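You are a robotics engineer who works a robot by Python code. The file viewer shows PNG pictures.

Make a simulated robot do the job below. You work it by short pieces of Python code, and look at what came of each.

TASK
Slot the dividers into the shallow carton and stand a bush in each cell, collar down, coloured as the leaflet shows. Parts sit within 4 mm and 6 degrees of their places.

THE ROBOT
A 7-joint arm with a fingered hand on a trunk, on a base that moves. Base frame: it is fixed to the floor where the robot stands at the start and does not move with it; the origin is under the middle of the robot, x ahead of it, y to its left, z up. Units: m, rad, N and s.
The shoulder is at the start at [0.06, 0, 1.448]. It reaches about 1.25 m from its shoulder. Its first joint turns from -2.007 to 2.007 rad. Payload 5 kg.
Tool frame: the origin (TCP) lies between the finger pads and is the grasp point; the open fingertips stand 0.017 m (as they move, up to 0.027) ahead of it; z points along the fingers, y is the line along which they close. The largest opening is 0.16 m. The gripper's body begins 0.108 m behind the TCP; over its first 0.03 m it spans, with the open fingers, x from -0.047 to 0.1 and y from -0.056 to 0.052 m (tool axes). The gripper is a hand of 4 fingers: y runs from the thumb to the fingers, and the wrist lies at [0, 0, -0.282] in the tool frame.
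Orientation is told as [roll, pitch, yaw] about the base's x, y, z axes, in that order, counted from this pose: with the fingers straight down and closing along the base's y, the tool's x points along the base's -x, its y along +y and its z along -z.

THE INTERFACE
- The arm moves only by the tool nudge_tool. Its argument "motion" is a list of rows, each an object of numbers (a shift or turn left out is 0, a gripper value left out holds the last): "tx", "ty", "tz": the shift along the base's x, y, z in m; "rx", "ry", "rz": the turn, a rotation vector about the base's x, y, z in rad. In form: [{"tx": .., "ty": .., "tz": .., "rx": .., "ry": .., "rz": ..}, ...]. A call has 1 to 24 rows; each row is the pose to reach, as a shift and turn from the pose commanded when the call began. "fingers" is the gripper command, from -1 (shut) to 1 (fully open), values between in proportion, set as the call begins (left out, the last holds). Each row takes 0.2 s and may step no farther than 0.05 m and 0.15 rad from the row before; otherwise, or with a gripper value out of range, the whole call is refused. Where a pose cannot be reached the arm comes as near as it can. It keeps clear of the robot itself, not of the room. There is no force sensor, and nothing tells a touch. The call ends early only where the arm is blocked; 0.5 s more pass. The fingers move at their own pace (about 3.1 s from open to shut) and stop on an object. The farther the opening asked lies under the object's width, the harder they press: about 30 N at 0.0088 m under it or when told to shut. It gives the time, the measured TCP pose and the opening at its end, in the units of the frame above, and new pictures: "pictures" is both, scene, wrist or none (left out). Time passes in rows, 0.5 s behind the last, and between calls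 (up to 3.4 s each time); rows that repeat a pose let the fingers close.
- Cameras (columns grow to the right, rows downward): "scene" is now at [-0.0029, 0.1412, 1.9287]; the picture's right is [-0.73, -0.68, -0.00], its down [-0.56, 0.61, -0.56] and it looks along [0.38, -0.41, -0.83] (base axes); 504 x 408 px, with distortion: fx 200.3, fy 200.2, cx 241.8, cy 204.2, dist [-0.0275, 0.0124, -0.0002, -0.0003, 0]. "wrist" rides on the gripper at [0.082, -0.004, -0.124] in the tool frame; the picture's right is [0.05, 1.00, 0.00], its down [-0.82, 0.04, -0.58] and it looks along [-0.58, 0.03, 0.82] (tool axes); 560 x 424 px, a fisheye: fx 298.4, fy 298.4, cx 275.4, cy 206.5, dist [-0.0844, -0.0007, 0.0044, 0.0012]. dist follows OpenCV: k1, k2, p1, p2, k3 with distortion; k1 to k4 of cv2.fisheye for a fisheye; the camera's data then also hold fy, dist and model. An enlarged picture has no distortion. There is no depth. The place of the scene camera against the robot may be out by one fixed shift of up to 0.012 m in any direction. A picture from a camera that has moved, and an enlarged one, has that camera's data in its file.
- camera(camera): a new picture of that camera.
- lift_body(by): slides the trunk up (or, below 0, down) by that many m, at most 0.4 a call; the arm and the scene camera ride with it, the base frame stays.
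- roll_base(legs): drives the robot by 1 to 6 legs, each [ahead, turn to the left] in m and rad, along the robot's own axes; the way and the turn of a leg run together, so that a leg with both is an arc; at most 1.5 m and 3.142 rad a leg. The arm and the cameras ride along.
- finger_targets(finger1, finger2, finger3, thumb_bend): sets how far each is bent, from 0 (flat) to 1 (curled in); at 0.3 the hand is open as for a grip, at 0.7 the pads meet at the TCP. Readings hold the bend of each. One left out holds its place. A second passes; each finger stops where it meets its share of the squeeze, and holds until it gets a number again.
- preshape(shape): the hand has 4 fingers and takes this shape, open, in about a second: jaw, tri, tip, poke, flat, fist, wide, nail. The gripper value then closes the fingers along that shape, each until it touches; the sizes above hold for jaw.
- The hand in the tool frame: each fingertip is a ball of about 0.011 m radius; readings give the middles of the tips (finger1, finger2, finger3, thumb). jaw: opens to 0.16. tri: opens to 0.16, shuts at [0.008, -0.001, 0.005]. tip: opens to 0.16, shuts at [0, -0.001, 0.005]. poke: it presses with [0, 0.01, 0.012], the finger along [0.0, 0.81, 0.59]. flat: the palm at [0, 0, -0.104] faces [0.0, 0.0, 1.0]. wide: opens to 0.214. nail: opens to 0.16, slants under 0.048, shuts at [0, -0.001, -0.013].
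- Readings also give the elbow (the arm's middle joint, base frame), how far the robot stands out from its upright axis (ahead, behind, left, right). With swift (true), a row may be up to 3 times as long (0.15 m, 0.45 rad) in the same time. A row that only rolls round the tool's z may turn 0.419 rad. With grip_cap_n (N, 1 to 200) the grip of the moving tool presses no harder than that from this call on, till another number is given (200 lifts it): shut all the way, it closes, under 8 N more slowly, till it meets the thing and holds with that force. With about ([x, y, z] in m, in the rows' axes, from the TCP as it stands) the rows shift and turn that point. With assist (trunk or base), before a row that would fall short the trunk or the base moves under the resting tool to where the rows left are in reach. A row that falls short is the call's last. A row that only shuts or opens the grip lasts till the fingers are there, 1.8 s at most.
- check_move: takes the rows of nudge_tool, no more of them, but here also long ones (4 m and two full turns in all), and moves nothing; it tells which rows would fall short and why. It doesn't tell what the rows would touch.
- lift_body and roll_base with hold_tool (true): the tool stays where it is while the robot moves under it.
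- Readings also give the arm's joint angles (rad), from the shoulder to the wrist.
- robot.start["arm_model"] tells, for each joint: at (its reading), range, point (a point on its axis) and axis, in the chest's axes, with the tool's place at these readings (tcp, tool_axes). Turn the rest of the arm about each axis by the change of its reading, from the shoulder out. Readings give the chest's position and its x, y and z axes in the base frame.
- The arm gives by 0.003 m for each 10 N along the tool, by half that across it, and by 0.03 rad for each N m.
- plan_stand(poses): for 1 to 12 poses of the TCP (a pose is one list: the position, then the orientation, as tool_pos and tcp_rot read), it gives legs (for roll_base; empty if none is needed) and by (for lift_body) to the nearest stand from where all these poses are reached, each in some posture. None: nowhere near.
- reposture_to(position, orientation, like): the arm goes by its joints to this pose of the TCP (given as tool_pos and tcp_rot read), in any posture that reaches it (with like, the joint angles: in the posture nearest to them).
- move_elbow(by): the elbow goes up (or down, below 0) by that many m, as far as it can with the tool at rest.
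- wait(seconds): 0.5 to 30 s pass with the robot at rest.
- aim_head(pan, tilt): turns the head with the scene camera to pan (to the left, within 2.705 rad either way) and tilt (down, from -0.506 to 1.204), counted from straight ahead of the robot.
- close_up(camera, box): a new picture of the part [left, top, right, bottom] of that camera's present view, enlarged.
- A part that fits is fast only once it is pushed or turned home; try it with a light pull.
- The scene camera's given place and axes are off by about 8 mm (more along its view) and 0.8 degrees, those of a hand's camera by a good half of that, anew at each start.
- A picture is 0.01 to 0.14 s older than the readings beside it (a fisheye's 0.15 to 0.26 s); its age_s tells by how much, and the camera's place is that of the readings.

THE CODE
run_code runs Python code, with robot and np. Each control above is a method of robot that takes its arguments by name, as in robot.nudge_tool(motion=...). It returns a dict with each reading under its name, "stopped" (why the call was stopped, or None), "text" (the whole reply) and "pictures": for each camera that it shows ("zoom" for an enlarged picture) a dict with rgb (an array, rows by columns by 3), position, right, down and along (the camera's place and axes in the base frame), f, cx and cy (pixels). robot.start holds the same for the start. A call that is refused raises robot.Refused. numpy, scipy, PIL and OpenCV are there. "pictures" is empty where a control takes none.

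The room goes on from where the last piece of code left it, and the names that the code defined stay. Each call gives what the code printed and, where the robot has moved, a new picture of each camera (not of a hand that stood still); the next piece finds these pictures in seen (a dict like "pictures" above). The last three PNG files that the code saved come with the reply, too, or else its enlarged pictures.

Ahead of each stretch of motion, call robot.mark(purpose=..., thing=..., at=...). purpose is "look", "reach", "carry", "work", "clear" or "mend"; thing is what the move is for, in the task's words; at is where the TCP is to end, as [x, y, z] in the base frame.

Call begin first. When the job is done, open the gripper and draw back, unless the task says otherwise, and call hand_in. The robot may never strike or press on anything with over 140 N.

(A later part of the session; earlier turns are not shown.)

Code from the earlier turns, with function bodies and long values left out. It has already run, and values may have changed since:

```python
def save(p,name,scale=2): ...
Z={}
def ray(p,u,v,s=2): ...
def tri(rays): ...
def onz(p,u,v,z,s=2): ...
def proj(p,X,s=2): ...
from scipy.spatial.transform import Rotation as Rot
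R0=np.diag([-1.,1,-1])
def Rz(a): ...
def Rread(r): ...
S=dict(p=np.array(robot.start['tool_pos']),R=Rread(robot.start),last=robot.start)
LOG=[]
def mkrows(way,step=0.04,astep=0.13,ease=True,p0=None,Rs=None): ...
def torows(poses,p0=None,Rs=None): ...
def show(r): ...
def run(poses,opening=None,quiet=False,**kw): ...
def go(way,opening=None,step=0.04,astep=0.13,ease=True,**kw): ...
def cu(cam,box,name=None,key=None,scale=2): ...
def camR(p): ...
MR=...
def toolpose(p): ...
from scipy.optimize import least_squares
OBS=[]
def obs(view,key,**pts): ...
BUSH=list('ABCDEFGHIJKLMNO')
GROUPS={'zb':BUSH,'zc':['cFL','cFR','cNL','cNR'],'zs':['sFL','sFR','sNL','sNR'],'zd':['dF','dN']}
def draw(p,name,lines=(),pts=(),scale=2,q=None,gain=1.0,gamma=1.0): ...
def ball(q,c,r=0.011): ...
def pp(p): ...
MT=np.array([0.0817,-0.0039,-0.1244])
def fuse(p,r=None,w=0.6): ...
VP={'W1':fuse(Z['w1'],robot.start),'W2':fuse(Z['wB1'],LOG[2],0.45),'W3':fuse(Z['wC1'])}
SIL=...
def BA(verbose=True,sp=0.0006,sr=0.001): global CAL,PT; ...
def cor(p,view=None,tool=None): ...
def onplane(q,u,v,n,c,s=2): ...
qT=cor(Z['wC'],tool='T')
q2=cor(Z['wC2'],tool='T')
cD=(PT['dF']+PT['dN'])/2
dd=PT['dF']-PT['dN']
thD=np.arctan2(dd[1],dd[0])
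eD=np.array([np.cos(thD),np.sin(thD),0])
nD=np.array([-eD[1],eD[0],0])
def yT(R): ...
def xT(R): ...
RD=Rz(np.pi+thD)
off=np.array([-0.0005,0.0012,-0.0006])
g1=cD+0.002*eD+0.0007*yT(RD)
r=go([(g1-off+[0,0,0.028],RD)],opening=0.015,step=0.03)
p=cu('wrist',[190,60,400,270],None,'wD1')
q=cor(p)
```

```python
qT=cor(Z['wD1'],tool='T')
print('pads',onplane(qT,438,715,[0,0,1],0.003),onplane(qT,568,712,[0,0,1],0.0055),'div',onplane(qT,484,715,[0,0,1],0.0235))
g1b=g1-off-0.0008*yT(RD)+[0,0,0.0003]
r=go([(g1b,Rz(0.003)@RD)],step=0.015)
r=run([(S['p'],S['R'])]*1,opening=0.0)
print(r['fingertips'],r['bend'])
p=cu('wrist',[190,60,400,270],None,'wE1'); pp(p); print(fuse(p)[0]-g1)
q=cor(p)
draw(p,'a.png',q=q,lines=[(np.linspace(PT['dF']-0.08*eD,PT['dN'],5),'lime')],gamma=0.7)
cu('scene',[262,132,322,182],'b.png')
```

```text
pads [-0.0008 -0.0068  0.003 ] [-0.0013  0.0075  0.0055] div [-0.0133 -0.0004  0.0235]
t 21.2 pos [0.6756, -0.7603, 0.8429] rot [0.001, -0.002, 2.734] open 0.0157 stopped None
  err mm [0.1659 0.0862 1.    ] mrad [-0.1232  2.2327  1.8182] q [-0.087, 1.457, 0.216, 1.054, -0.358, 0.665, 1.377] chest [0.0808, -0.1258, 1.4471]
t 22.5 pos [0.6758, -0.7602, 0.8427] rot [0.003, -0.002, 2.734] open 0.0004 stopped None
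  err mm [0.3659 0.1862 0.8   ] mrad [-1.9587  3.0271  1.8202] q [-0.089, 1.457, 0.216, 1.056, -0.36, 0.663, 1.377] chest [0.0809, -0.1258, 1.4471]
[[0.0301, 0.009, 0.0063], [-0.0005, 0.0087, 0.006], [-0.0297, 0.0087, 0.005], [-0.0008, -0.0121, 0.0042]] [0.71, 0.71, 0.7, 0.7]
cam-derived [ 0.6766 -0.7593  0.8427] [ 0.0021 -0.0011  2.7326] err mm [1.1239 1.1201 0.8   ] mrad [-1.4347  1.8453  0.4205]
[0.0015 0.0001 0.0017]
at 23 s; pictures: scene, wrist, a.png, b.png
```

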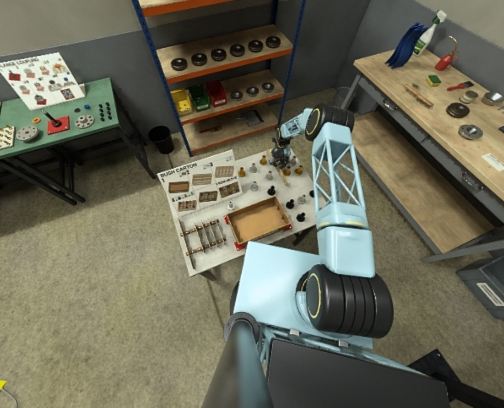

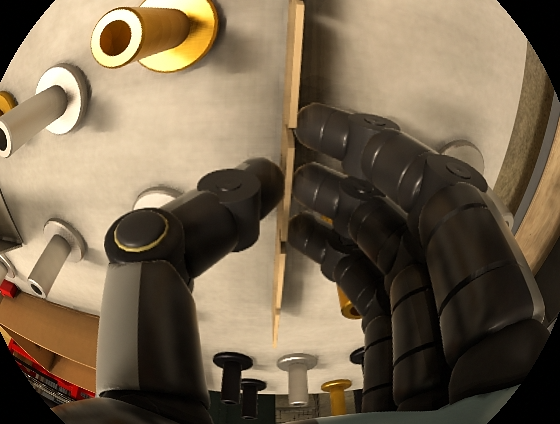

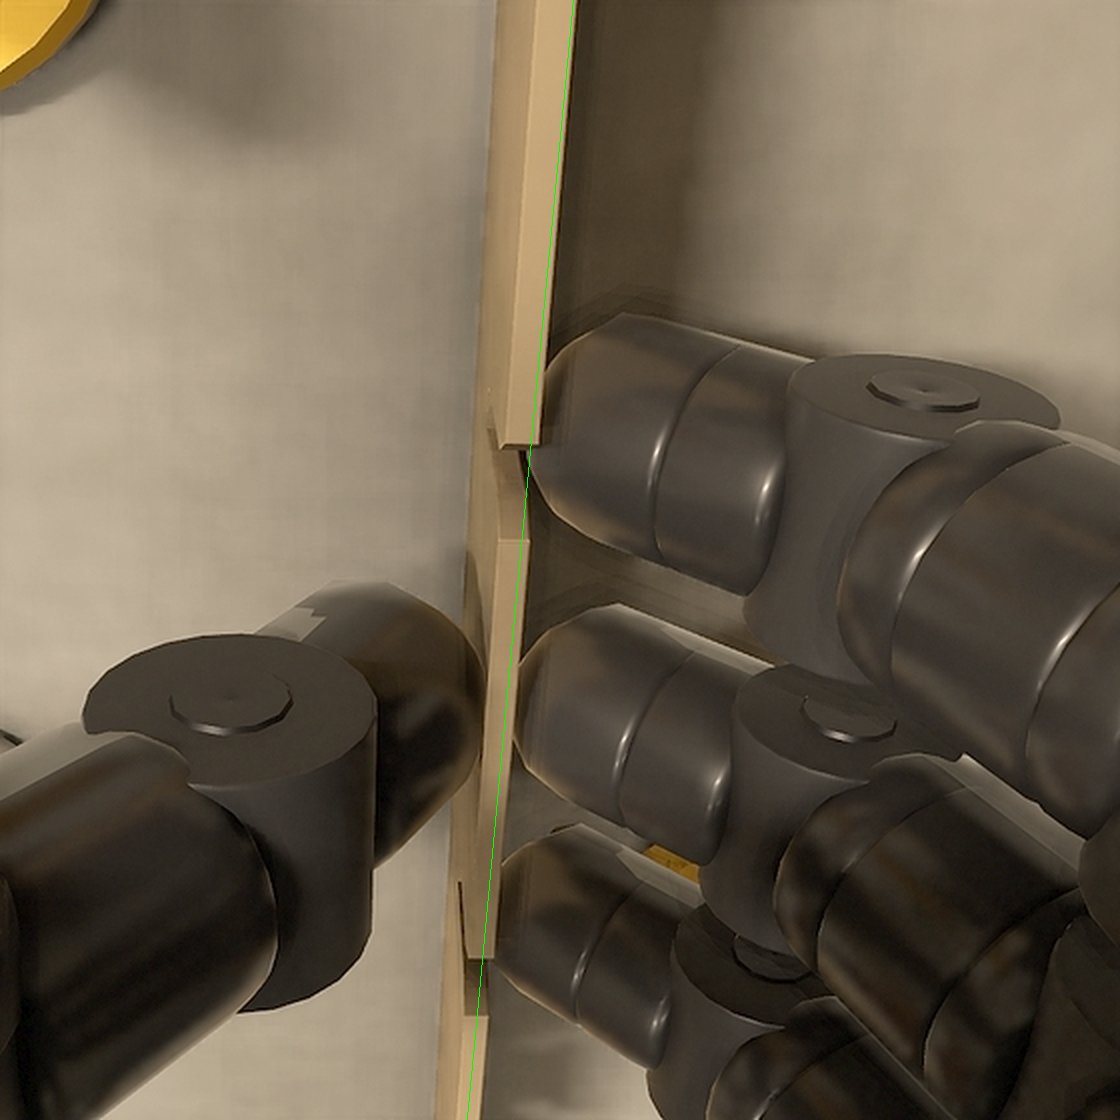

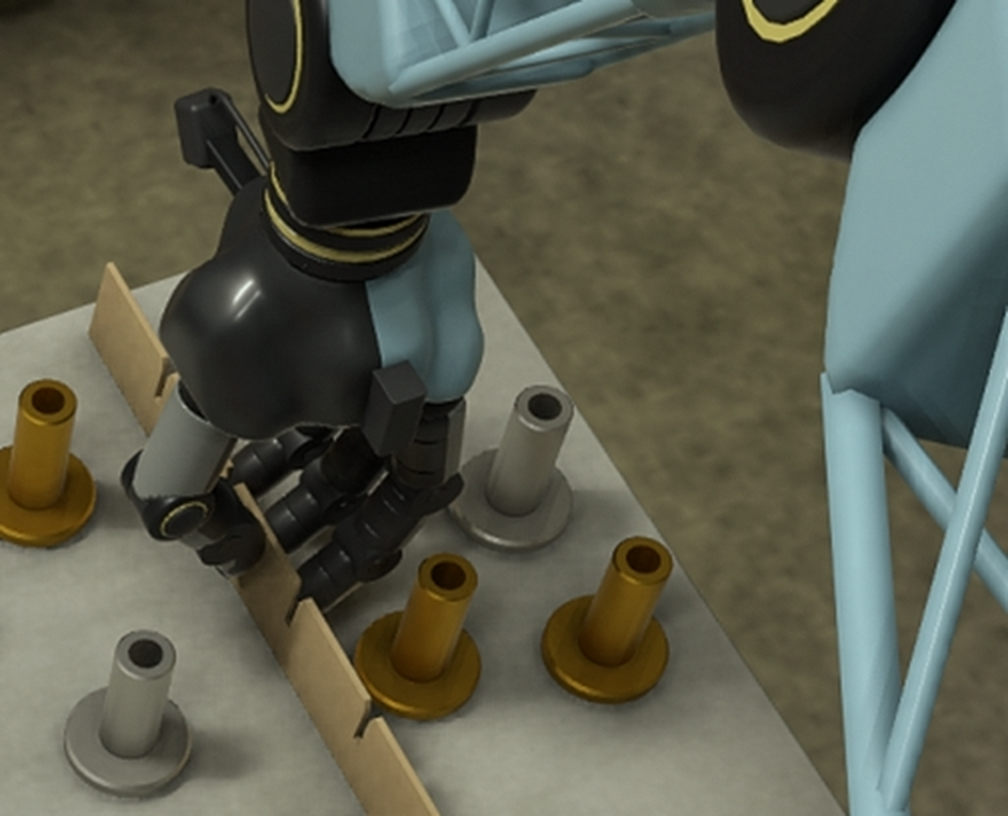

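```python
cC=np.mean([PT[k] for k in ('cFL','cFR','cNL','cNR')],0)
d=(PT['cFL']-PT['cFR'])+(PT['cNL']-PT['cNR']); thC=np.arctan2(d[1],d[0])-np.pi/2
e1=np.array([np.cos(thC),np.sin(thC),0]); e2=np.array([-e1[1],e1[0],0]); ez=np.array([0,0,1.]); print(cC,np.degrees(thC))
robot.mark(purpose='carry',thing='long divider',at=[float(x) for x in (cC+0.031*e1)[:2]]+[0.846])
r=go([(S['p']+[0,0,0.10],S['R'])],step=0.03)
print(r['fingertips'],r['bend'])
p=cu('wrist',[230,0,350,130],'a.png','wF1'); p=cu('wrist',[210,215,350,355],'b.png','wF2')
cu('scene',[250,122,330,190],'c.png','sF')
```

```text
[ 0.4982 -0.3759  0.8775] -23.016936797876685
t 24.0 pos [0.6745, -0.7602, 0.9404] rot [0.003, 0.0, 2.732] open 0.0004 stopped None
  err mm [-0.9341  0.1862 -1.5   ] mrad [-2.752   1.1945 -0.1828] q [-0.068, 1.278, 0.236, 1.204, -0.36, 0.698, 1.395] chest [0.0804, -0.1259, 1.4455]
[[0.0301, 0.009, 0.0063], [-0.0005, 0.0087, 0.006], [-0.0297, 0.0087, 0.005], [0.0011, -0.0113, 0.0036]] [0.71, 0.71, 0.7, 0.71]
at 24 s; pictures: scene, wrist, a.png, b.png, c.png
```

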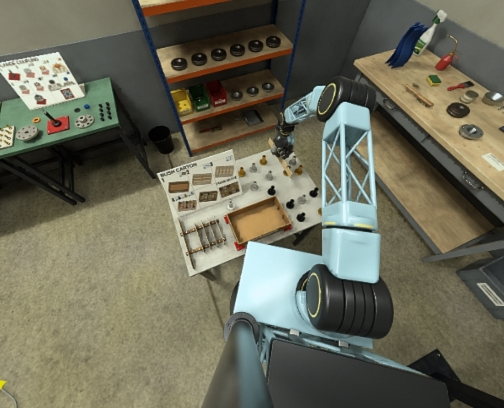

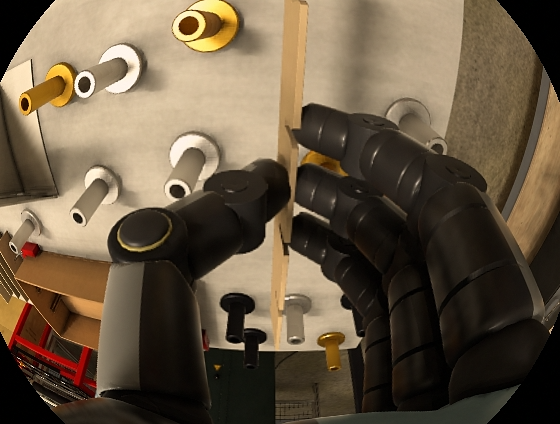

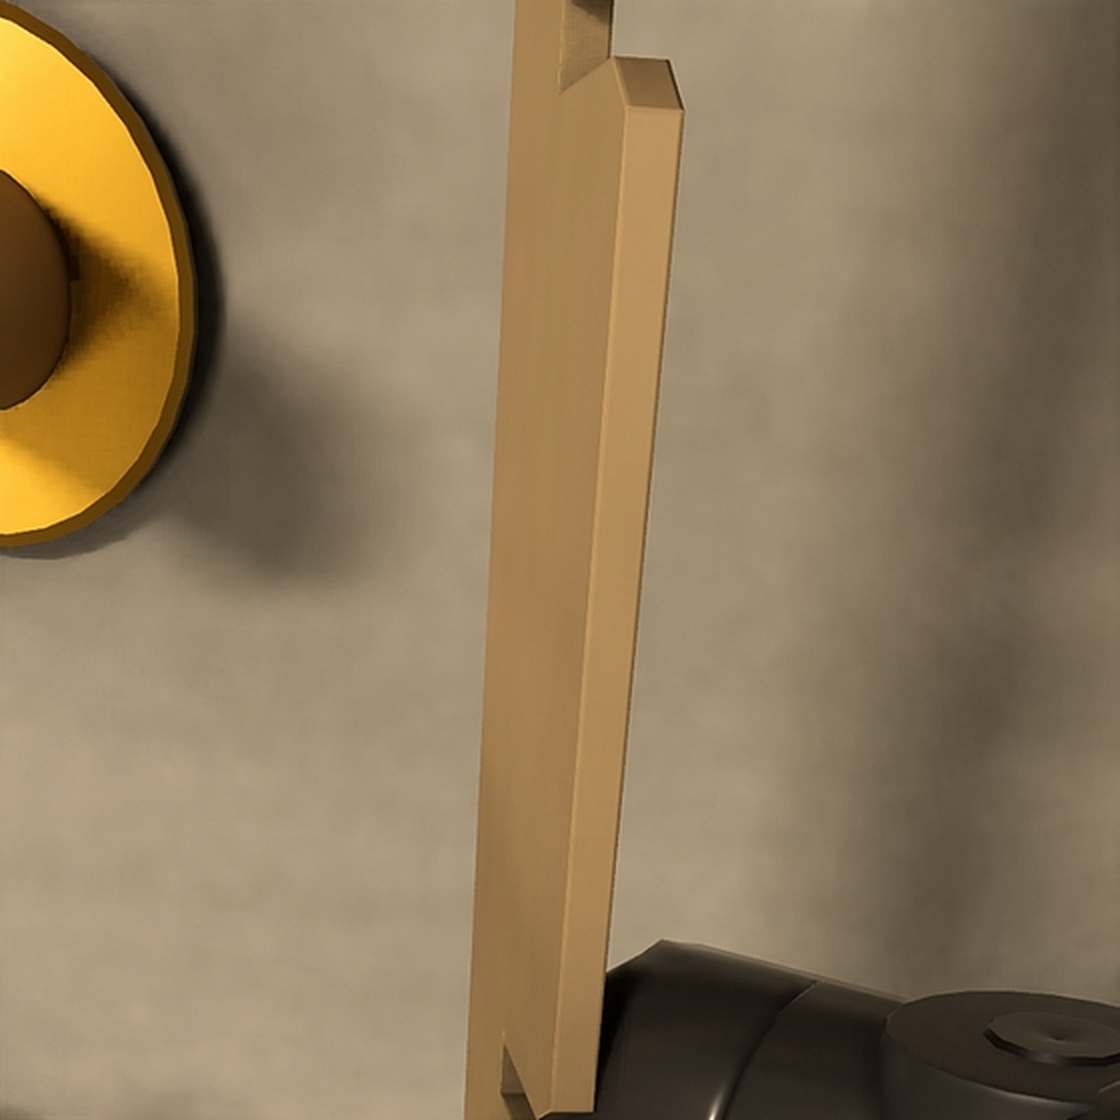

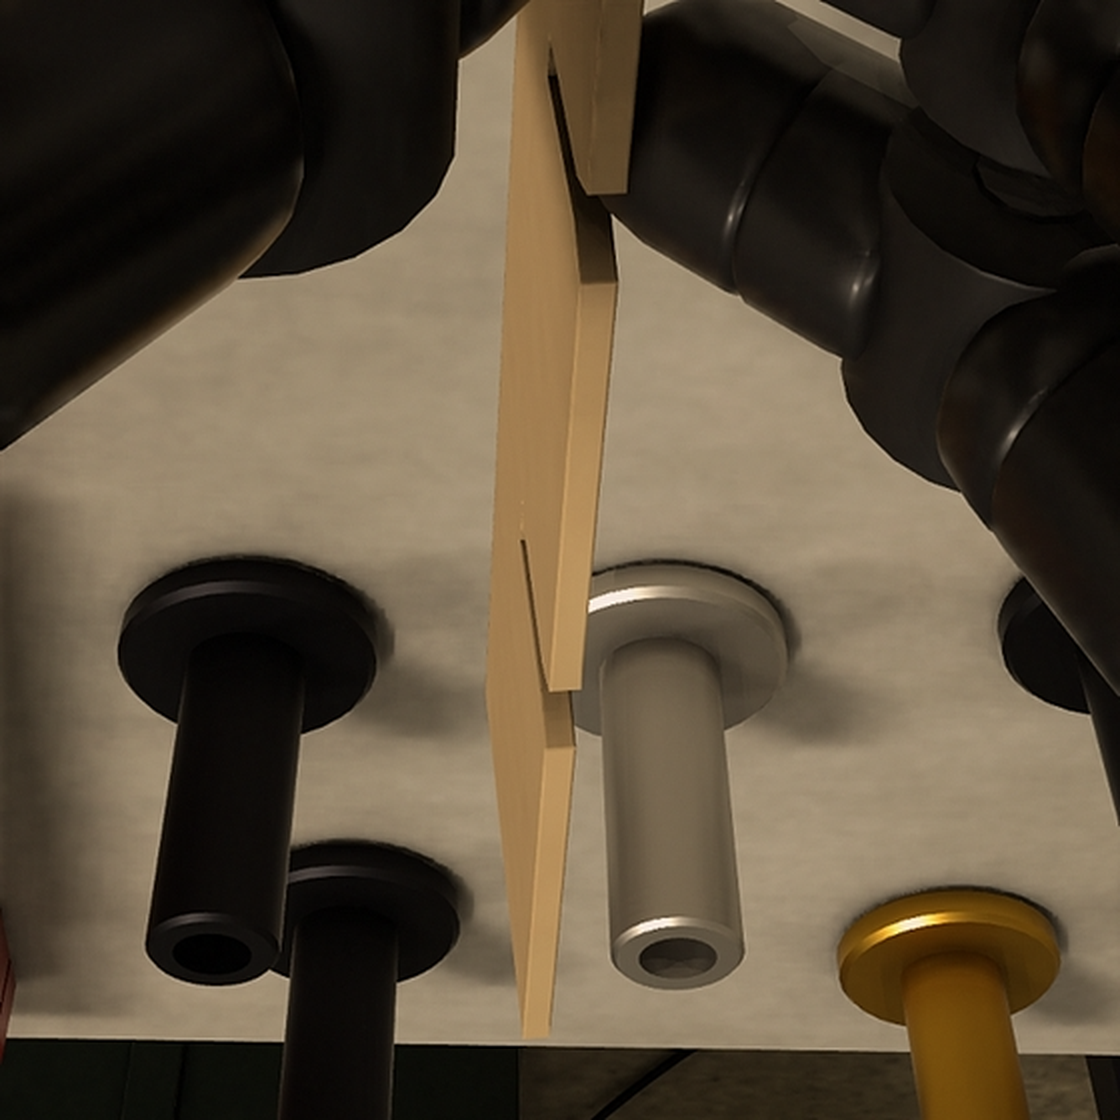

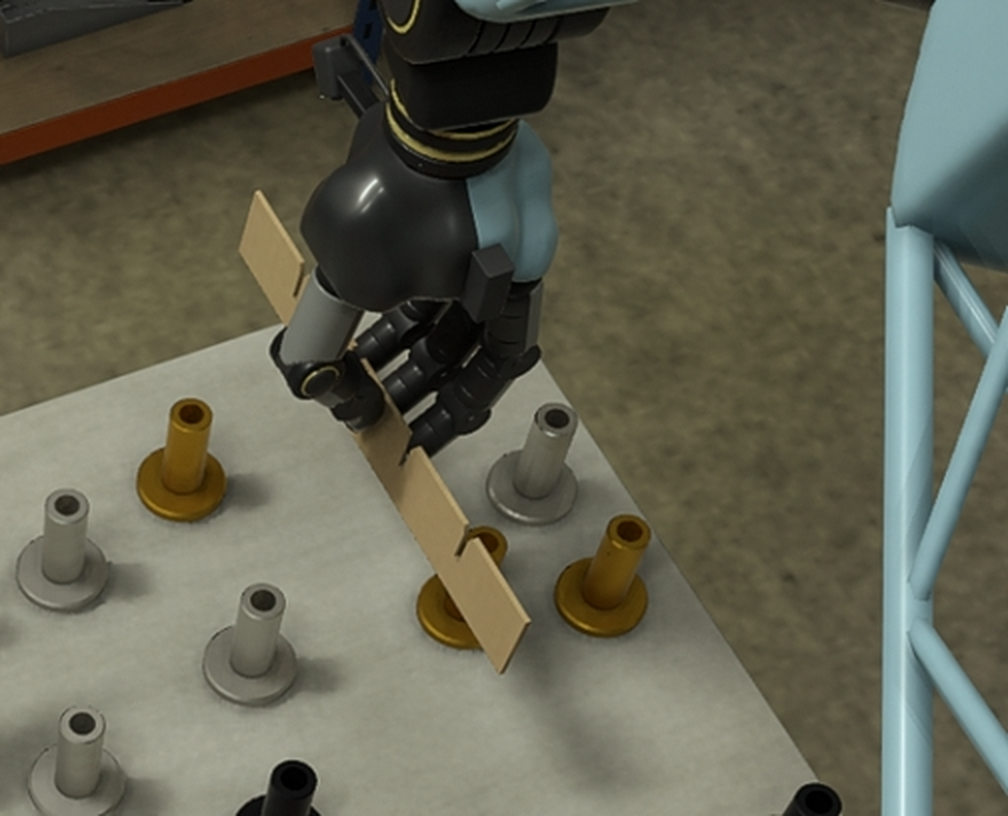

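```python
DIM=dict(p=0.0620,w=0.0045,L=0.3049,H=0.044,t=0.0026)
def fitdiv(pts,lines,x0=None,free=True,extra=(),verbose=True,D0=None):
    """pts: (pic in tool frame, f(dim)->model point, u,v); lines: (pic, f(dim)->(point,dir), u,v). model: x along, y to fingers, z down from top"""
    D0=D0 or DIM; keys=list(D0); d0=np.array([D0[k] for k in keys]); sd=np.array([dict(p=3e-4,w=5e-4,L=8e-4,H=8e-4,t=4e-4)[k] for k in keys])*(1 if free else 0.05)
    RP=[(ray(q,u,v),f,q['f']) for q,f,u,v in pts]; RL=[(ray(q,u,v),f,q['f']) for q,f,u,v in lines]
    def F(x):
        R=Rot.from_rotvec(x[3:6]).as_matrix(); D=dict(zip(keys,d0+x[6:])); res=[]
        for (o,d),f,ff in RP:
            X=x[:3]+R@f(D)-o; res+=list(np.cross(X/np.linalg.norm(X),d)/max(0.7/ff,5e-4))
        for (o,d),f,ff in RL:
            P,e=f(D); n=np.cross(x[:3]+R@P-o,R@e); res.append(n@d/np.linalg.norm(n)/max(0.7/ff,5e-4))
        res+=list(x[6:]/sd)
        for g in extra: res+=list(np.atleast_1d(g(x[:3],R,D)))
        return np.array(res)
    s=least_squares(F,np.concatenate([x0 if x0 is not None else [0,0,-0.003,0,0,0],np.zeros(len(keys))]),x_scale=1e-3)
    sdv=np.sqrt(np.diag(np.linalg.inv(s.jac.T@s.jac)))
    if verbose: print('pos mm',s.x[:3]*1000,'rot deg',np.degrees(s.x[3:6]),'sd',sdv[:3]*1000,np.degrees(sdv[3:6]),'\ndims',dict(zip(keys,np.round(d0+s.x[6:],5))),'rms',np.sqrt((s.fun**2).mean()),'max',np.abs(s.fun).max())
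    return s.x[:3],Rot.from_rotvec(s.x[3:6]).as_matrix(),dict(zip(keys,d0+s.x[6:]))
def nt(k,side,y): return lambda D: np.array([k*D['p']+side*D['w'],y*D['t']/2,0])
def en(sx,y,z): return lambda D: np.array([sx*D['L']/2,y*D['t']/2,z*D['H']])
def bl(y,z=1): return lambda D: (np.array([0,y*D['t']/2,z*D['H']]),np.array([1.,0,0]))
q1=cor(Z['wF1'],tool='T'); q2=cor(Z['wF2'],tool='T')
pts=[(q1,nt(1.5,-1,-1),626,107),(q1,nt(1.5,-1,1),684,110),(q1,nt(.5,1,-1),551,1112),(q1,nt(.5,1,1),594,1111),
(q2,nt(-.5,1,-1),586,193),(q2,nt(-.5,1,1),627,193),(q2,nt(-.5,-1,-1),581,283),(q2,nt(-.5,-1,1),617,281),(q2,nt(-1.5,1,-1),550,690),(q2,nt(-1.5,1,1),581,689),(q2,nt(-1.5,-1,-1),545,748),(q2,nt(-1.5,-1,1),576,746),(q2,en(-1,-1,0),523,1037),(q2,en(-1,1,0),549,1037),(q2,en(-1,-1,1),486,702)]
lines=[(q1,bl(-1),515,0),(q1,bl(-1),466,1119),(q2,bl(-1),517,20),(q2,bl(-1),500,370)]
hp,hR,D=fitdiv(pts,lines)
# standing-divider dims from the earlier view
q=cor('wC2'); q1=cor('wC1'); q3=cor('wC3')
print([round(float((onz(a,*uv,0.8452)-cD)@eD),4) for a,uv in [(q3,(1035,275)),(q,(398,126)),(q,(391,211)),(q,(364,614)),(q,(361,668)),(q,(344,941)),(q,(340,982)),(q1,(441,22)),(q1,(437,62)),(q1,(424,270))]])
```

```text
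pos mm [-3.8759  1.1488 -3.9657] rot deg [ 6.364  -0.4169 -0.5431] sd [0.2511 0.0504 0.405 ] [0.1166 0.0938 0.0247] 
dims {'p': np.float64(0.06197), 'w': np.float64(0.00465), 'L': np.float64(0.30514), 'H': np.float64(0.0425), 't': np.float64(0.00297)} rms 0.49876529683970294 max 1.880612955773809
[0.1525, 0.0977, 0.0886, 0.0355, 0.0267, -0.026, -0.0354, -0.0883, -0.0976, -0.1524]
at 24 s; pictures: none, as the robot has not moved
```

```python
def ab(X): X=np.array(X); return np.array([(X-cC)@e1,(X-cC)@e2,X[2]])
def AB(a,b,z): X=cC+a*e1+b*e2; X[2]=z; return X
Z['s4l']=cu('scene',[152,145,250,222],'a.png')
print('leaflet BR',ab(tri([ray(cor('s2b'),75,498),ray(cor('bush'),181,678)])[0]),ab(onz(cor('s2b'),75,498,0.803)),ab(onz(cor('wC3'),537,960,0.803)),'base back',ab(onz(cor('wC3'),282,557,0.803)))
for k in BUSH: print(k,ab(PT[k]))
print(ab(S['p']))
print('leaflet top right', ab(onz(cor('bush'),28,123,0.95)),ab(onz(cor('bush'),28,123,1.0)),ab(onz(cor('bush'),28,123,1.05)))
```

```text
leaflet BR [0.209  0.0078 0.8102] [0.2126 0.006  0.803 ] [0.2122 0.0076 0.803 ] base back [0.4038 0.006  0.803 ]
A [ 0.3594 -0.0471  0.8675]
B [ 0.3612 -0.1313  0.8675]
C [ 0.3914 -0.2202  0.8675]
D [ 0.2641 -0.2028  0.8675]
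E [ 0.2306 -0.0826  0.8675]
F [ 0.1582 -0.1697  0.8675]
G [ 0.335  -0.3509  0.8675]
H [ 0.2515 -0.3299  0.8675]
I [ 0.2281 -0.4057  0.8675]
J [0.1613 0.1066 0.8675]
K [ 0.0433 -0.4112  0.8675]
L [ 0.0304 -0.3175  0.8675]
M [ 0.0292 -0.235   0.8675]
N [-0.0705 -0.254   0.8675]
O [-0.0853 -0.3955  0.8675]
[ 0.3135 -0.2846  0.9419]
leaflet top right [ 0.4969 -0.0293  0.95  ] [ 0.4389 -0.0141  1.    ] [0.3809 0.0011 1.05  ]
at 24 s; pictures: a.png
```

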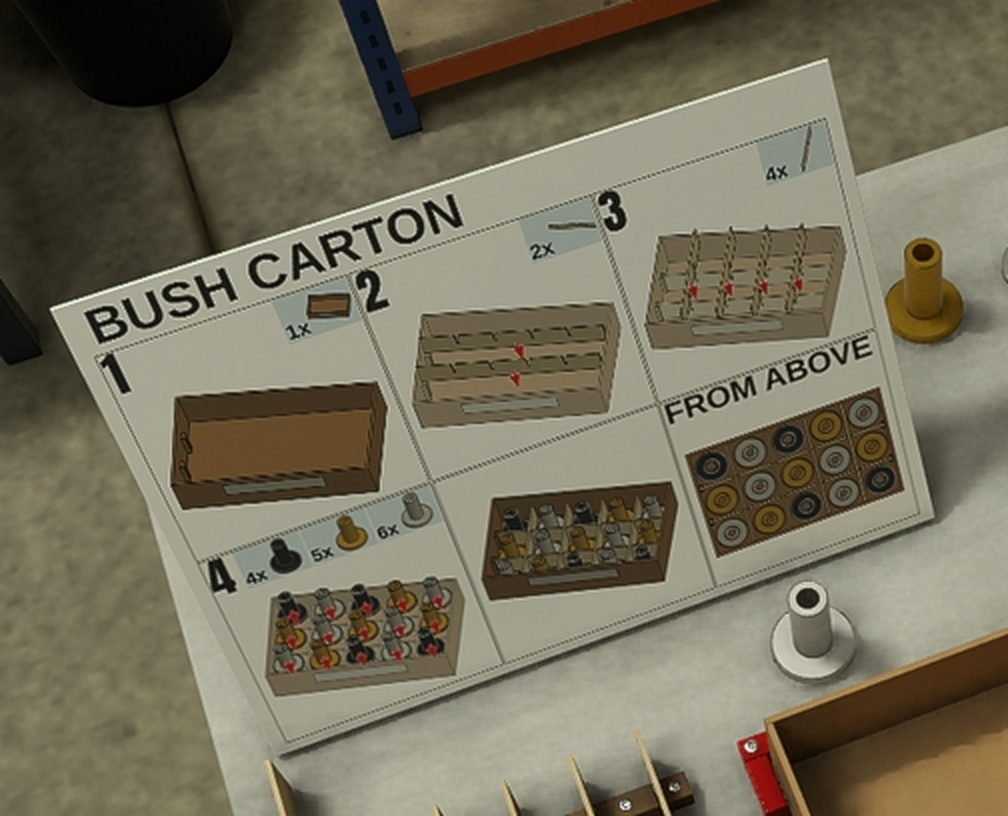

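```python
def tool_for(hp,hR,X,yaw,extra=np.eye(3)):
    """tool pose that puts the held part's frame (origin X, z down, x as tool x at this yaw)"""
    Rd=extra@Rz(yaw)@R0; Rt=Rd@hR.T; return X-Rt@hp, Rt@R0.T
yL=thC+1.5*np.pi
tp,tR=tool_for(hp,hR,AB(0.031,0,0.8775+0.010+0.043),yL)
via=AB(0.13,-0.19,0.945); Rv=Rot.from_rotvec(Rot.from_matrix(tR@S['R'].T).as_rotvec()*0.5).as_matrix()@S['R']
print(robot.check_move(motion=torows([(via,Rv),(tp,tR),(tp-[0,0,0.085],tR)]))['text'])
def spline(way,n=8):
    """quadratic blend through one via point"""
    (v,Rv),(e,Re)=way; s=S['p']; c=2*v-(s+e)/2; rv=Rot.from_matrix(Re@S['R'].T).as_rotvec()
    return [((1-t)**2*s+2*t*(1-t)*c+t*t*e,Rot.from_rotvec(rv*t).as_matrix()@S['R']) for t in np.linspace(0,1,n+1)[1:]]
r=go(spline([(via,Rv),(tp,tR)]),step=0.035,astep=0.11)
p=cu('wrist',[170,170,400,400],'a.png','wG1'); pp(p); cu('wrist',[170,0,400,170],'b.png','wG2')
cu('scene',[214,180,298,250],'c.png','sG')
```

```text
every row is in reach
fingertips at the last pose, as now bent (base frame): [[0.549, -0.36, 0.837], [0.537, -0.387, 0.837], [0.525, -0.415, 0.837], [0.518, -0.379, 0.838]]
t 27.7 pos [0.5265, -0.3833, 0.9272] rot [0.109, 0.008, -1.984] open 0.0004 stopped None
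  err mm [-1.1381  0.8157  0.7383] mrad [ 1.0118  1.7831 -2.41  ] q [-0.799, 1.058, -0.272, 2.246, -0.75, -0.347, 0.82] chest [0.0807, -0.1268, 1.4472]
cam-derived [ 0.5271 -0.3849  0.9269] [ 0.1098  0.0083 -1.9834] err mm [-0.5548 -0.8112  0.4429] mrad [ 0.9452  0.9473 -1.857 ]
at 28 s; pictures: scene, wrist, a.png, b.png, c.png
```

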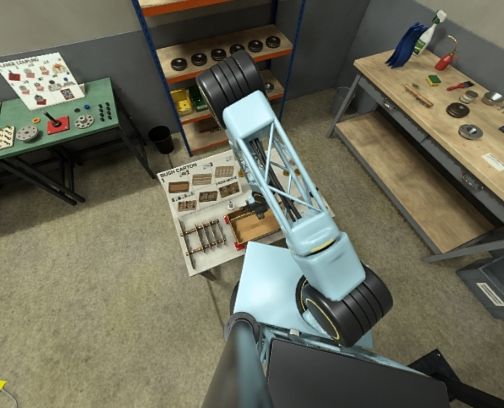

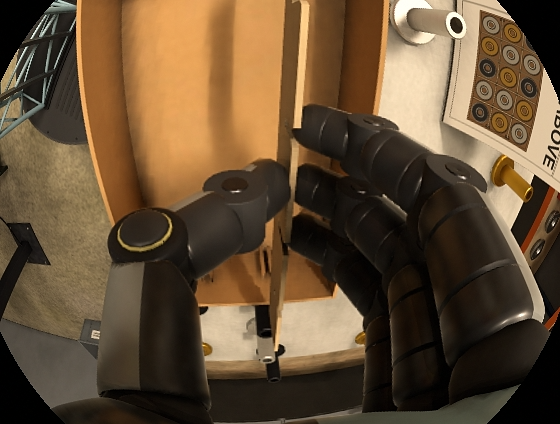

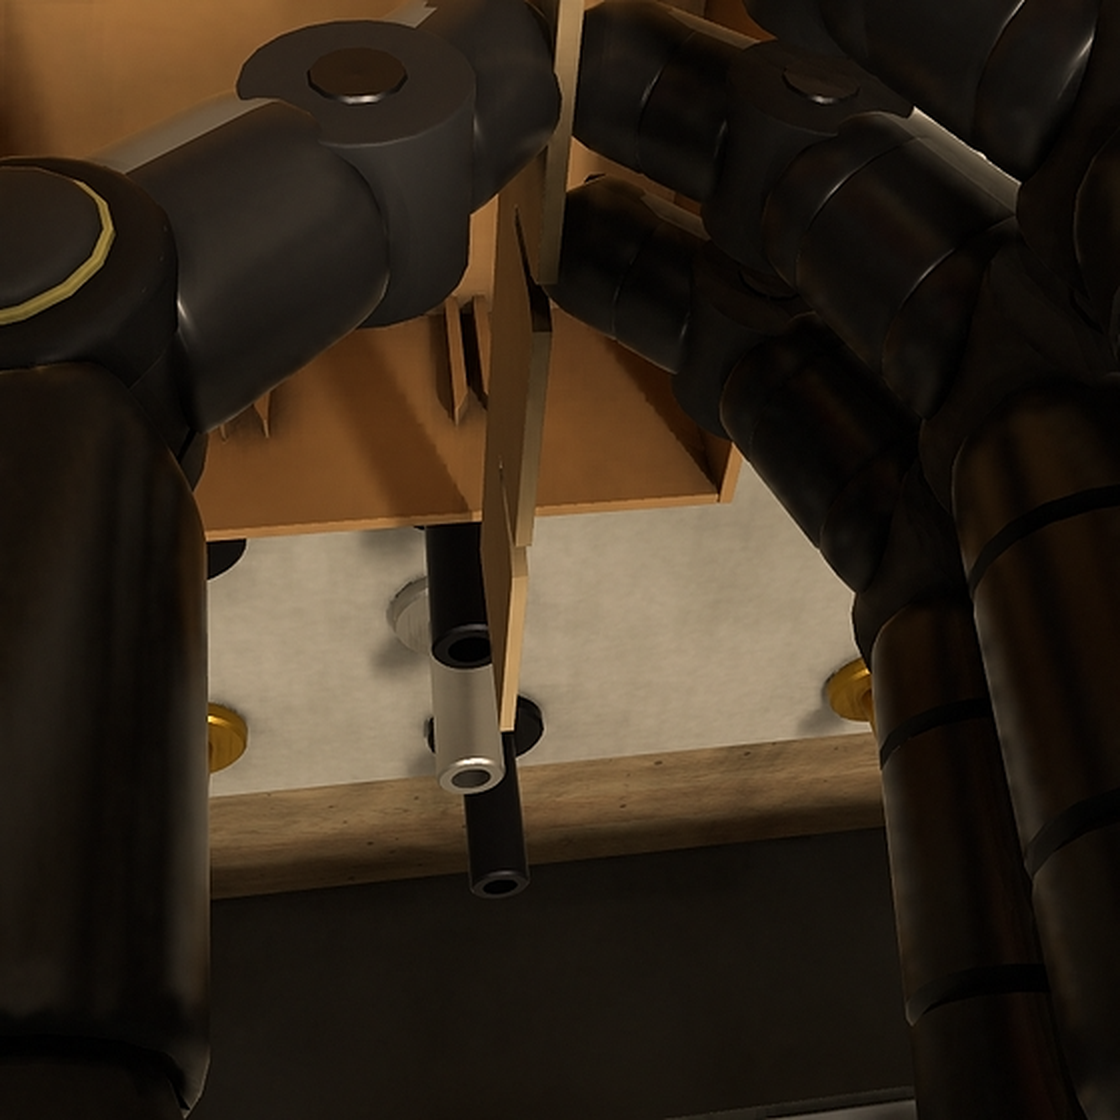

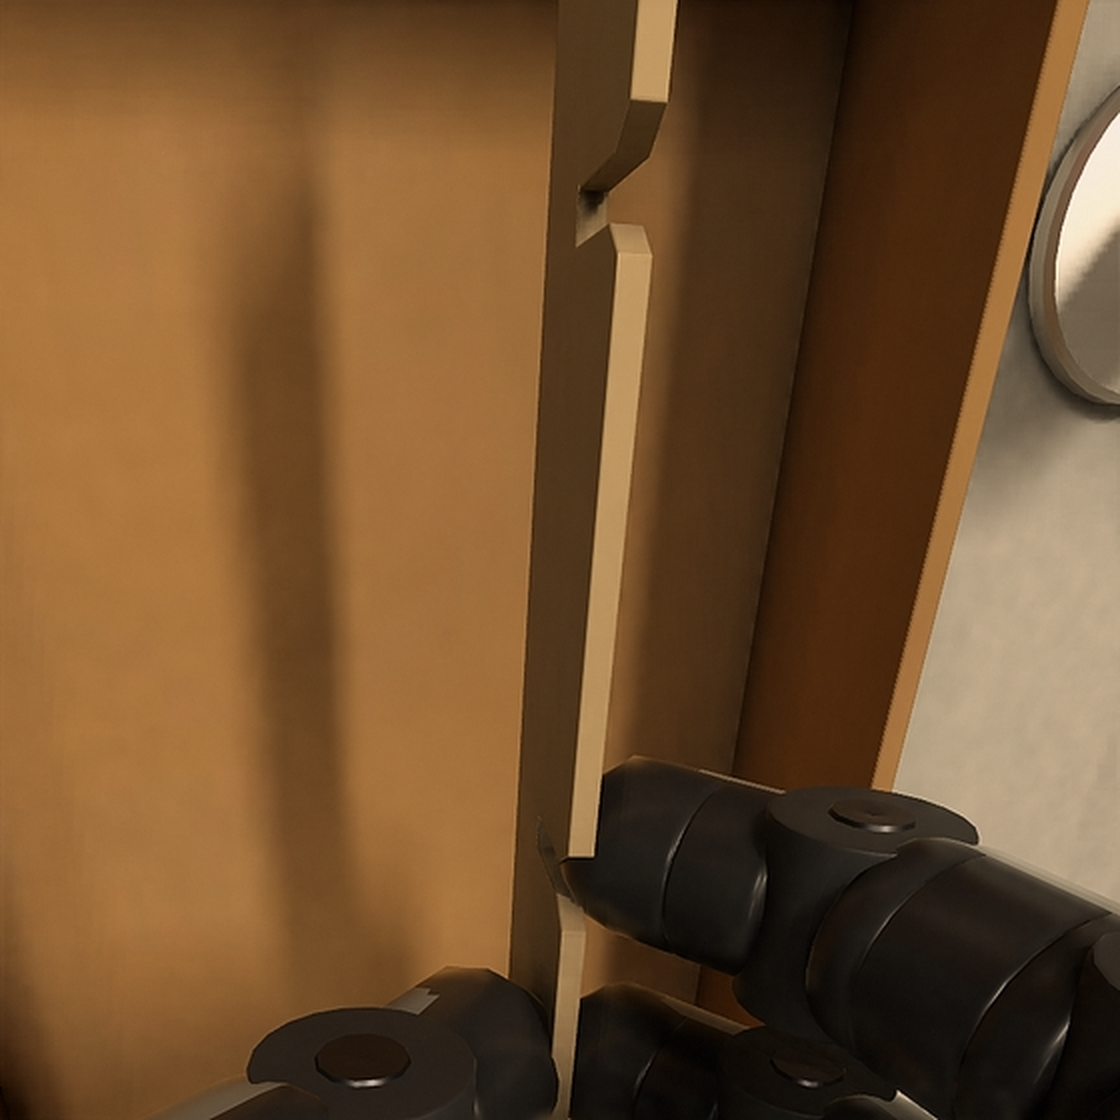

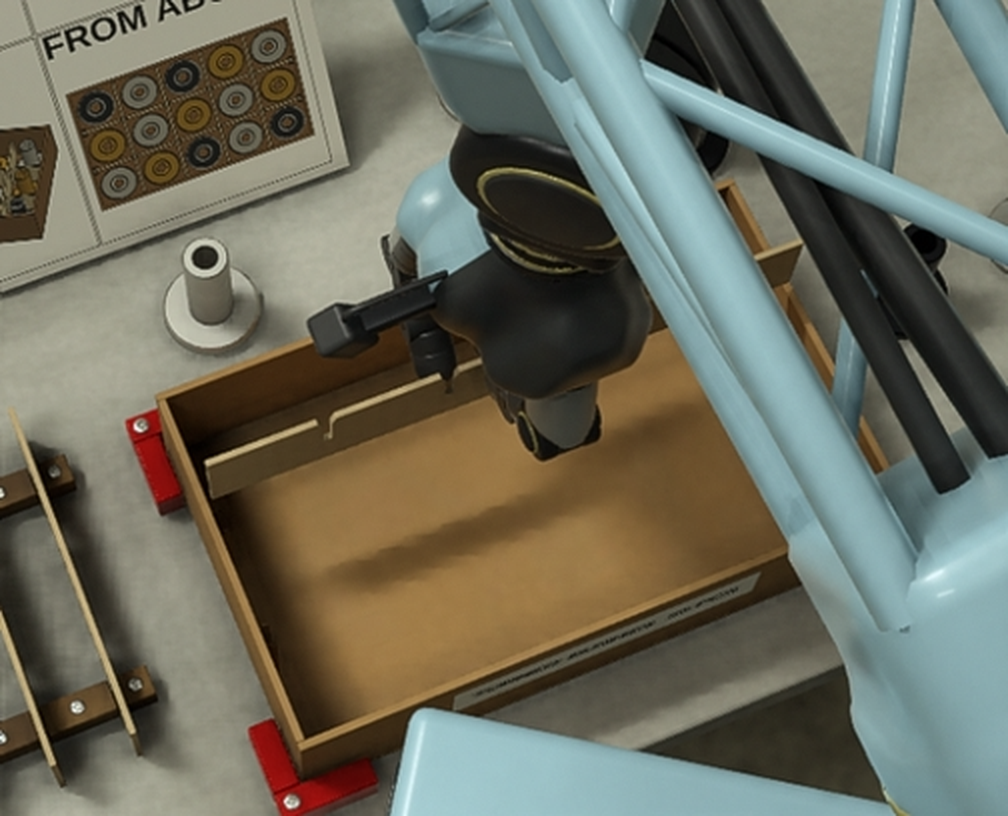

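```python
cu('wrist',[60,0,500,110],'a.png','wG3')
cu('wrist',[235,230,345,350],'b.png','wG4')
cu('scene',[222,208,246,232],'c.png','sG2')
```

```text
at 28 s; pictures: a.png, b.png, c.png
```

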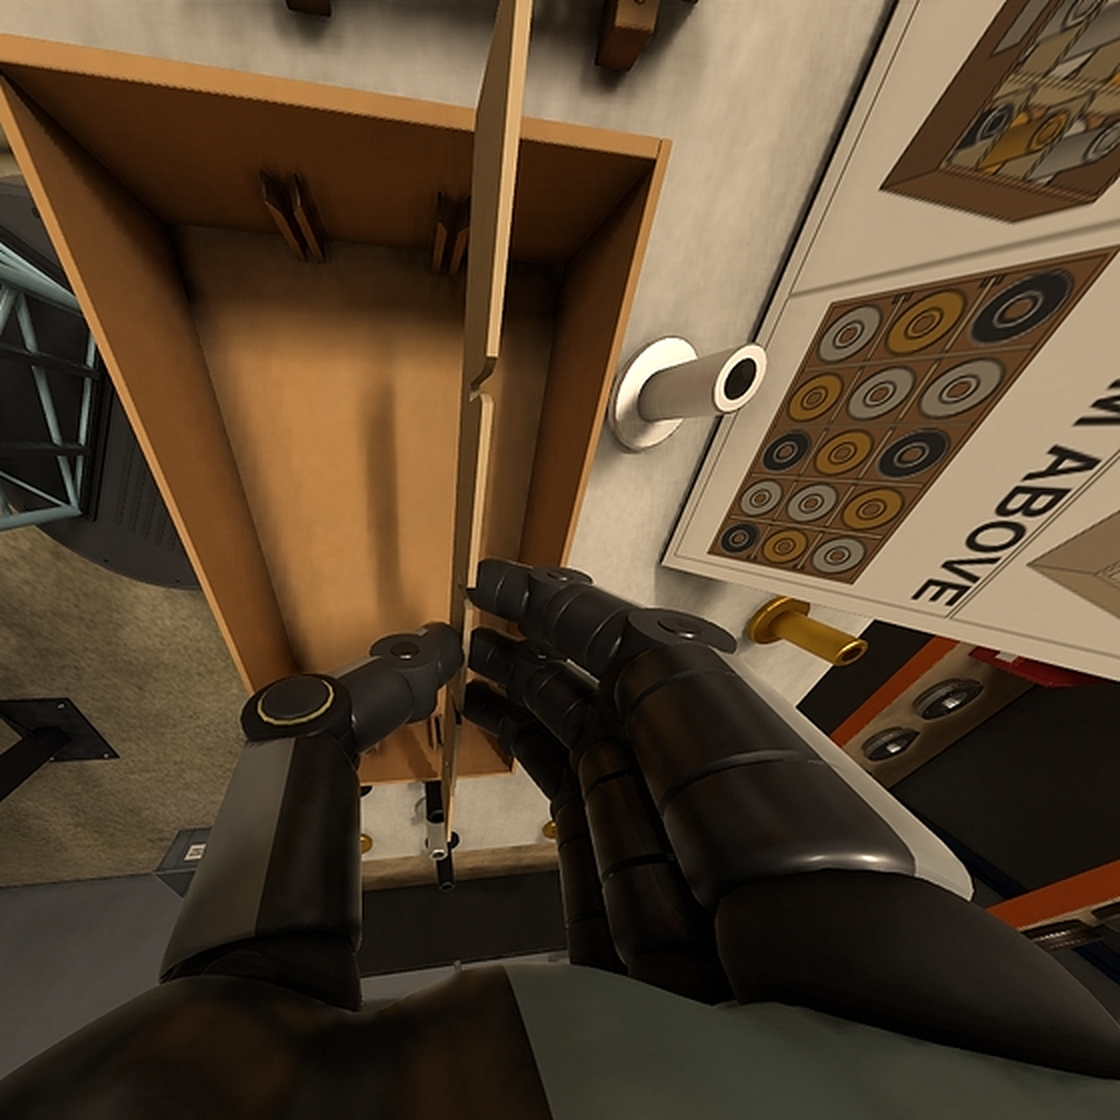

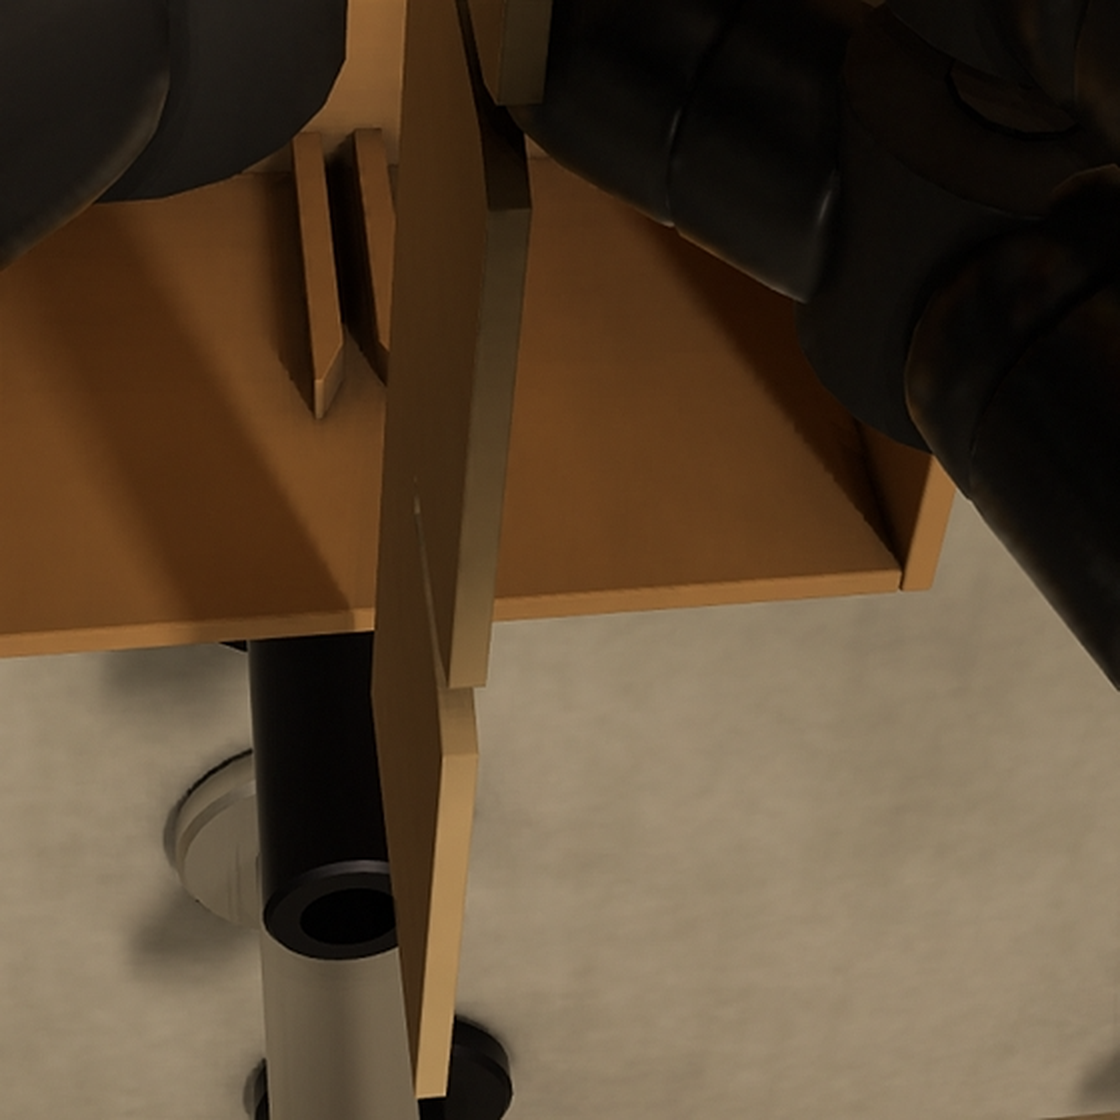

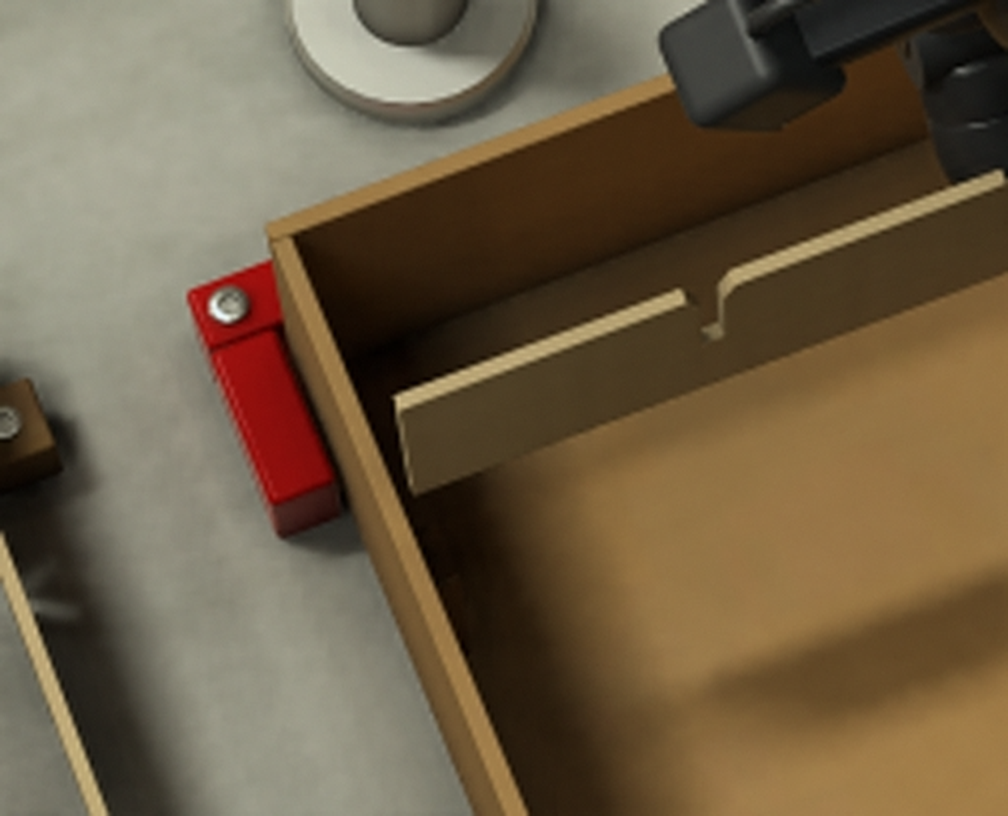

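```python
VP['W4']=fuse(Z['wG1'])
obs('W4','wG4',cFR=(932,590),M=(351,916))
obs('W4','wG1',L=(471,778),K=(498,886))
obs('W4','wG3',J=(740,378),cFL=(671,140),A=(851,653))
obs('S4','sG',J=(205,257),cNL=(299,747),sNL=(292,802),cFR=(733,180))
obs('S4','sG2',cFL=(266,225),sFL=(228,303))
BA(1)
def setC():
    global cC,thC,e1,e2
    cC=np.mean([PT[k] for k in ('cFL','cFR','cNL','cNR')],0)
    d=(PT['cFL']-PT['cFR'])+(PT['cNL']-PT['cNR']); thC=np.arctan2(d[1],d[0])-np.pi/2
    e1=np.array([np.cos(thC),np.sin(thC),0]); e2=np.array([-e1[1],e1[0],0]); print(cC,np.degrees(thC),[ab(PT[k]) for k in ('cFL','cFR','cNL','cNR')])
setC()
qa=cor(Z['wG2'],view='W4'); qb=cor('wG4'); qs=cor('sG2'); qg=cor('sG')
pts=[(qa,nt(1.5,1,-1),632,100),(qa,nt(1.5,1,1),667,102),(qa,nt(1.5,-1,-1),617,252),(qa,nt(1.5,-1,1),652,254),(qa,nt(.5,1,-1),568,856),(qa,nt(.5,1,1),594,856),
(qb,nt(-.5,1,-1),496,104),(qb,nt(-.5,1,1),542,103),(qb,nt(-.5,-1,-1),489,209),(qb,nt(-.5,-1,1),532,207),(qb,nt(-1.5,1,-1),448,687),(qb,nt(-1.5,1,1),486,685),(qb,nt(-1.5,-1,-1),442,754),(qb,nt(-1.5,-1,1),478,753),(qb,en(-1,-1,0),416,1097),(qb,en(-1,1,0),447,1096),(qb,en(-1,-1,1),371,693),
(qs,en(1,1,0),393,397),(qs,en(1,-1,0),399,410),(qs,en(1,-1,1),415,495),(qs,nt(1.5,1,-1),686,301)]
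lines=[(qa,bl(-1),558,5),(qa,bl(-1),510,970),(qb,bl(-1),406,5)]
Rd=Rz(yL)@R0
def fitworld(pts,lines,X,Rd,**kw):
    return fitdiv(pts,lines,x0=np.concatenate([X,Rot.from_matrix(Rd).as_rotvec()]),**kw)
DIM=dict(p=0.0620,w=0.00465,L=0.305,H=0.043,t=0.003)
X,Rw,D=fitworld(pts,lines,AB(0.031,0,0.93),Rd)
for sx in (1,-1):
    for z in (0,1): print(sx,z,ab(X+Rw@np.array([sx*D['L']/2,0,z*D['H']])))
# ribs and inner faces
n=e2
print('right rib: base inner corners',[ab(onz(qb,*uv,0.805)) for uv in [(319,133),(356,128)]],'wall foot',ab(onz(qb,260,172,0.805)),'inner rim',ab(onz(qb,600,592,cC[2])),ab(onz(qb,200,619,cC[2])))
qc=cor('wG3'); print('left rib',[ab(onz(qc,*uv,0.805)) for uv in [(440,272),(449,274),(312,261),(320,262)]],'inner rim',ab(onz(qc,655,158,cC[2])),ab(onz(qc,300,112,cC[2])))
qd=cor('wB4'); print('left rib',[ab(onz(qd,*uv,0.805)) for uv in [(403,296),(423,297),(652,306),(671,307)]])
```

```text
wrist [ -6.4445   1.4555   9.8421 -10.8841  -2.0364   2.9435] +- [0.7863 0.502  1.0135 0.7825 1.6971 2.2033] radii [ 8.96   11.1224]
scene [  4.9043 -12.4251 -12.7879   1.5915  -1.8814   9.8407]
S1 [-0.1742 -1.9902 -0.8327 -1.0531  0.4173  0.7091]
S2 [ 0.3301  0.5684 -0.1266  0.6878 -0.2095  0.6868]
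S4 [ 0.3888  0.0419 -0.4615  0.3975 -0.246  -1.195 ]
W1 [-0.3132 -0.4279 -0.1099  0.0774 -0.7753  0.6021]
W2 [ 0.1412  0.3953  0.303  -0.1002  1.0371 -1.2537]
W3 [-0.255   0.0352 -0.0801 -0.54   -0.1752  0.2197]
W4 [ 0.3952  0.2288  0.158   0.2641 -0.0306  0.5994]
rms 0.762651732315464 [(('W1', 'w2', 'F'), 2.6)]
sil mm [ 0.2 -0.   0.1  0.9  0.3  0.1  0.3  0.3 -0.4 -0.4  1.1  0.9  1.2 -0.2 -0.   0.2 -0.3  0.3 -0.9 -1.1 -0.  -0.6 -0.9  0.8 -0.9 -1.3 -0.8]
[ 0.4978 -0.3755  0.8774] -22.955566561096735 [array([0.0951, 0.1575, 0.8774]), array([ 0.0951, -0.1572,  0.8774]), array([-0.0951,  0.1572,  0.8774]), array([-0.0951, -0.1575,  0.8774])]
pos mm [ 526.2173 -388.0927  931.0558] rot deg [150.5018  98.6494  -0.4703] sd [0.0421 0.2257 0.3347] [0.0938 0.0775 0.1393] 
dims {'p': np.float64(0.06193), 'w': np.float64(0.00464), 'L': np.float64(0.30498), 'H': np.float64(0.0437), 't': np.float64(0.00297)} rms 0.4214341652636398 max 1.4555407482264273
1 0 [0.0325 0.1519 0.9303]
1 1 [0.0324 0.1517 0.8866]
-1 0 [ 0.0296 -0.153   0.9318]
-1 1 [ 0.0295 -0.1532  0.8881]
right rib: base inner corners [array([ 0.0285, -0.1476,  0.805 ]), array([ 0.0335, -0.147 ,  0.805 ])] wall foot [ 0.0204 -0.1543  0.805 ] inner rim [ 0.0553 -0.1531  0.8774] [ 0.0097 -0.1526  0.8774]
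left rib [array([0.0287, 0.1474, 0.805 ]), array([0.0332, 0.147 , 0.805 ]), array([-0.0317,  0.1467,  0.805 ]), array([-0.0281,  0.1466,  0.805 ])] inner rim [0.0897 0.1535 0.8774] [-0.0171  0.152   0.8774]
left rib [array([0.0334, 0.1487, 0.805 ]), array([0.0284, 0.1488, 0.805 ]), array([-0.0292,  0.1487,  0.805 ]), array([-0.034 ,  0.1488,  0.805 ])]
at 28 s; pictures: none, as the robot has not moved
```

```python
def correct(X,Rw,Xt,Rt):
    """commanded pose that moves the held part from its measured pose to the target"""
    dR=Rt@Rw.T
    return Xt+dR@(S['p']-X), dR@S['R']
def rel(view_or_pose,X,Rw):
    tp,Rt=view_or_pose; Rt=Rt@R0; return Rt.T@(X-tp),Rt.T@Rw
yL=thC+1.5*np.pi; Rd=Rz(yL)@R0
DIM['H']=0.0437
tp,tR=correct(X,Rw,AB(0.031,0,0.8774+0.0437+0.002),Rd)
r=go([(tp,tR)],step=0.01)
def wire(X,Rw,D):
    L,H,t=D['L'],D['H'],D['t']
    return [([X+Rw@np.array([sx*L/2,y*t/2,z*H]) for sx,z in [(1,0),(-1,0),(-1,1),(1,1),(1,0)]],'lime') for y in (-1,1)]
p=cu('wrist',[235,230,345,350],'b.png','wH4'); pp(p)
cu('scene',[222,208,246,232],'c.png','sH2'); cu('wrist',[60,0,500,110],'a.png','wH3')
```

```text
t 28.3 pos [0.5286, -0.3849, 0.9196] rot [0.113, 0.014, -1.976] open 0.0004 stopped None
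  err mm [ 0.8327 -1.3303  1.0743] mrad [ 1.3492 -0.3561 -4.1695] q [-0.796, 1.073, -0.271, 2.236, -0.749, -0.361, 0.81] chest [0.0805, -0.1267, 1.4472]
cam-derived [ 0.5278 -0.3835  0.9207] [ 0.1131  0.0161 -1.9742] err mm [0.0164 0.0299 2.2096] mrad [ 3.2525 -1.2364 -2.3718]
at 28 s; pictures: scene, wrist, b.png, c.png, a.png
```

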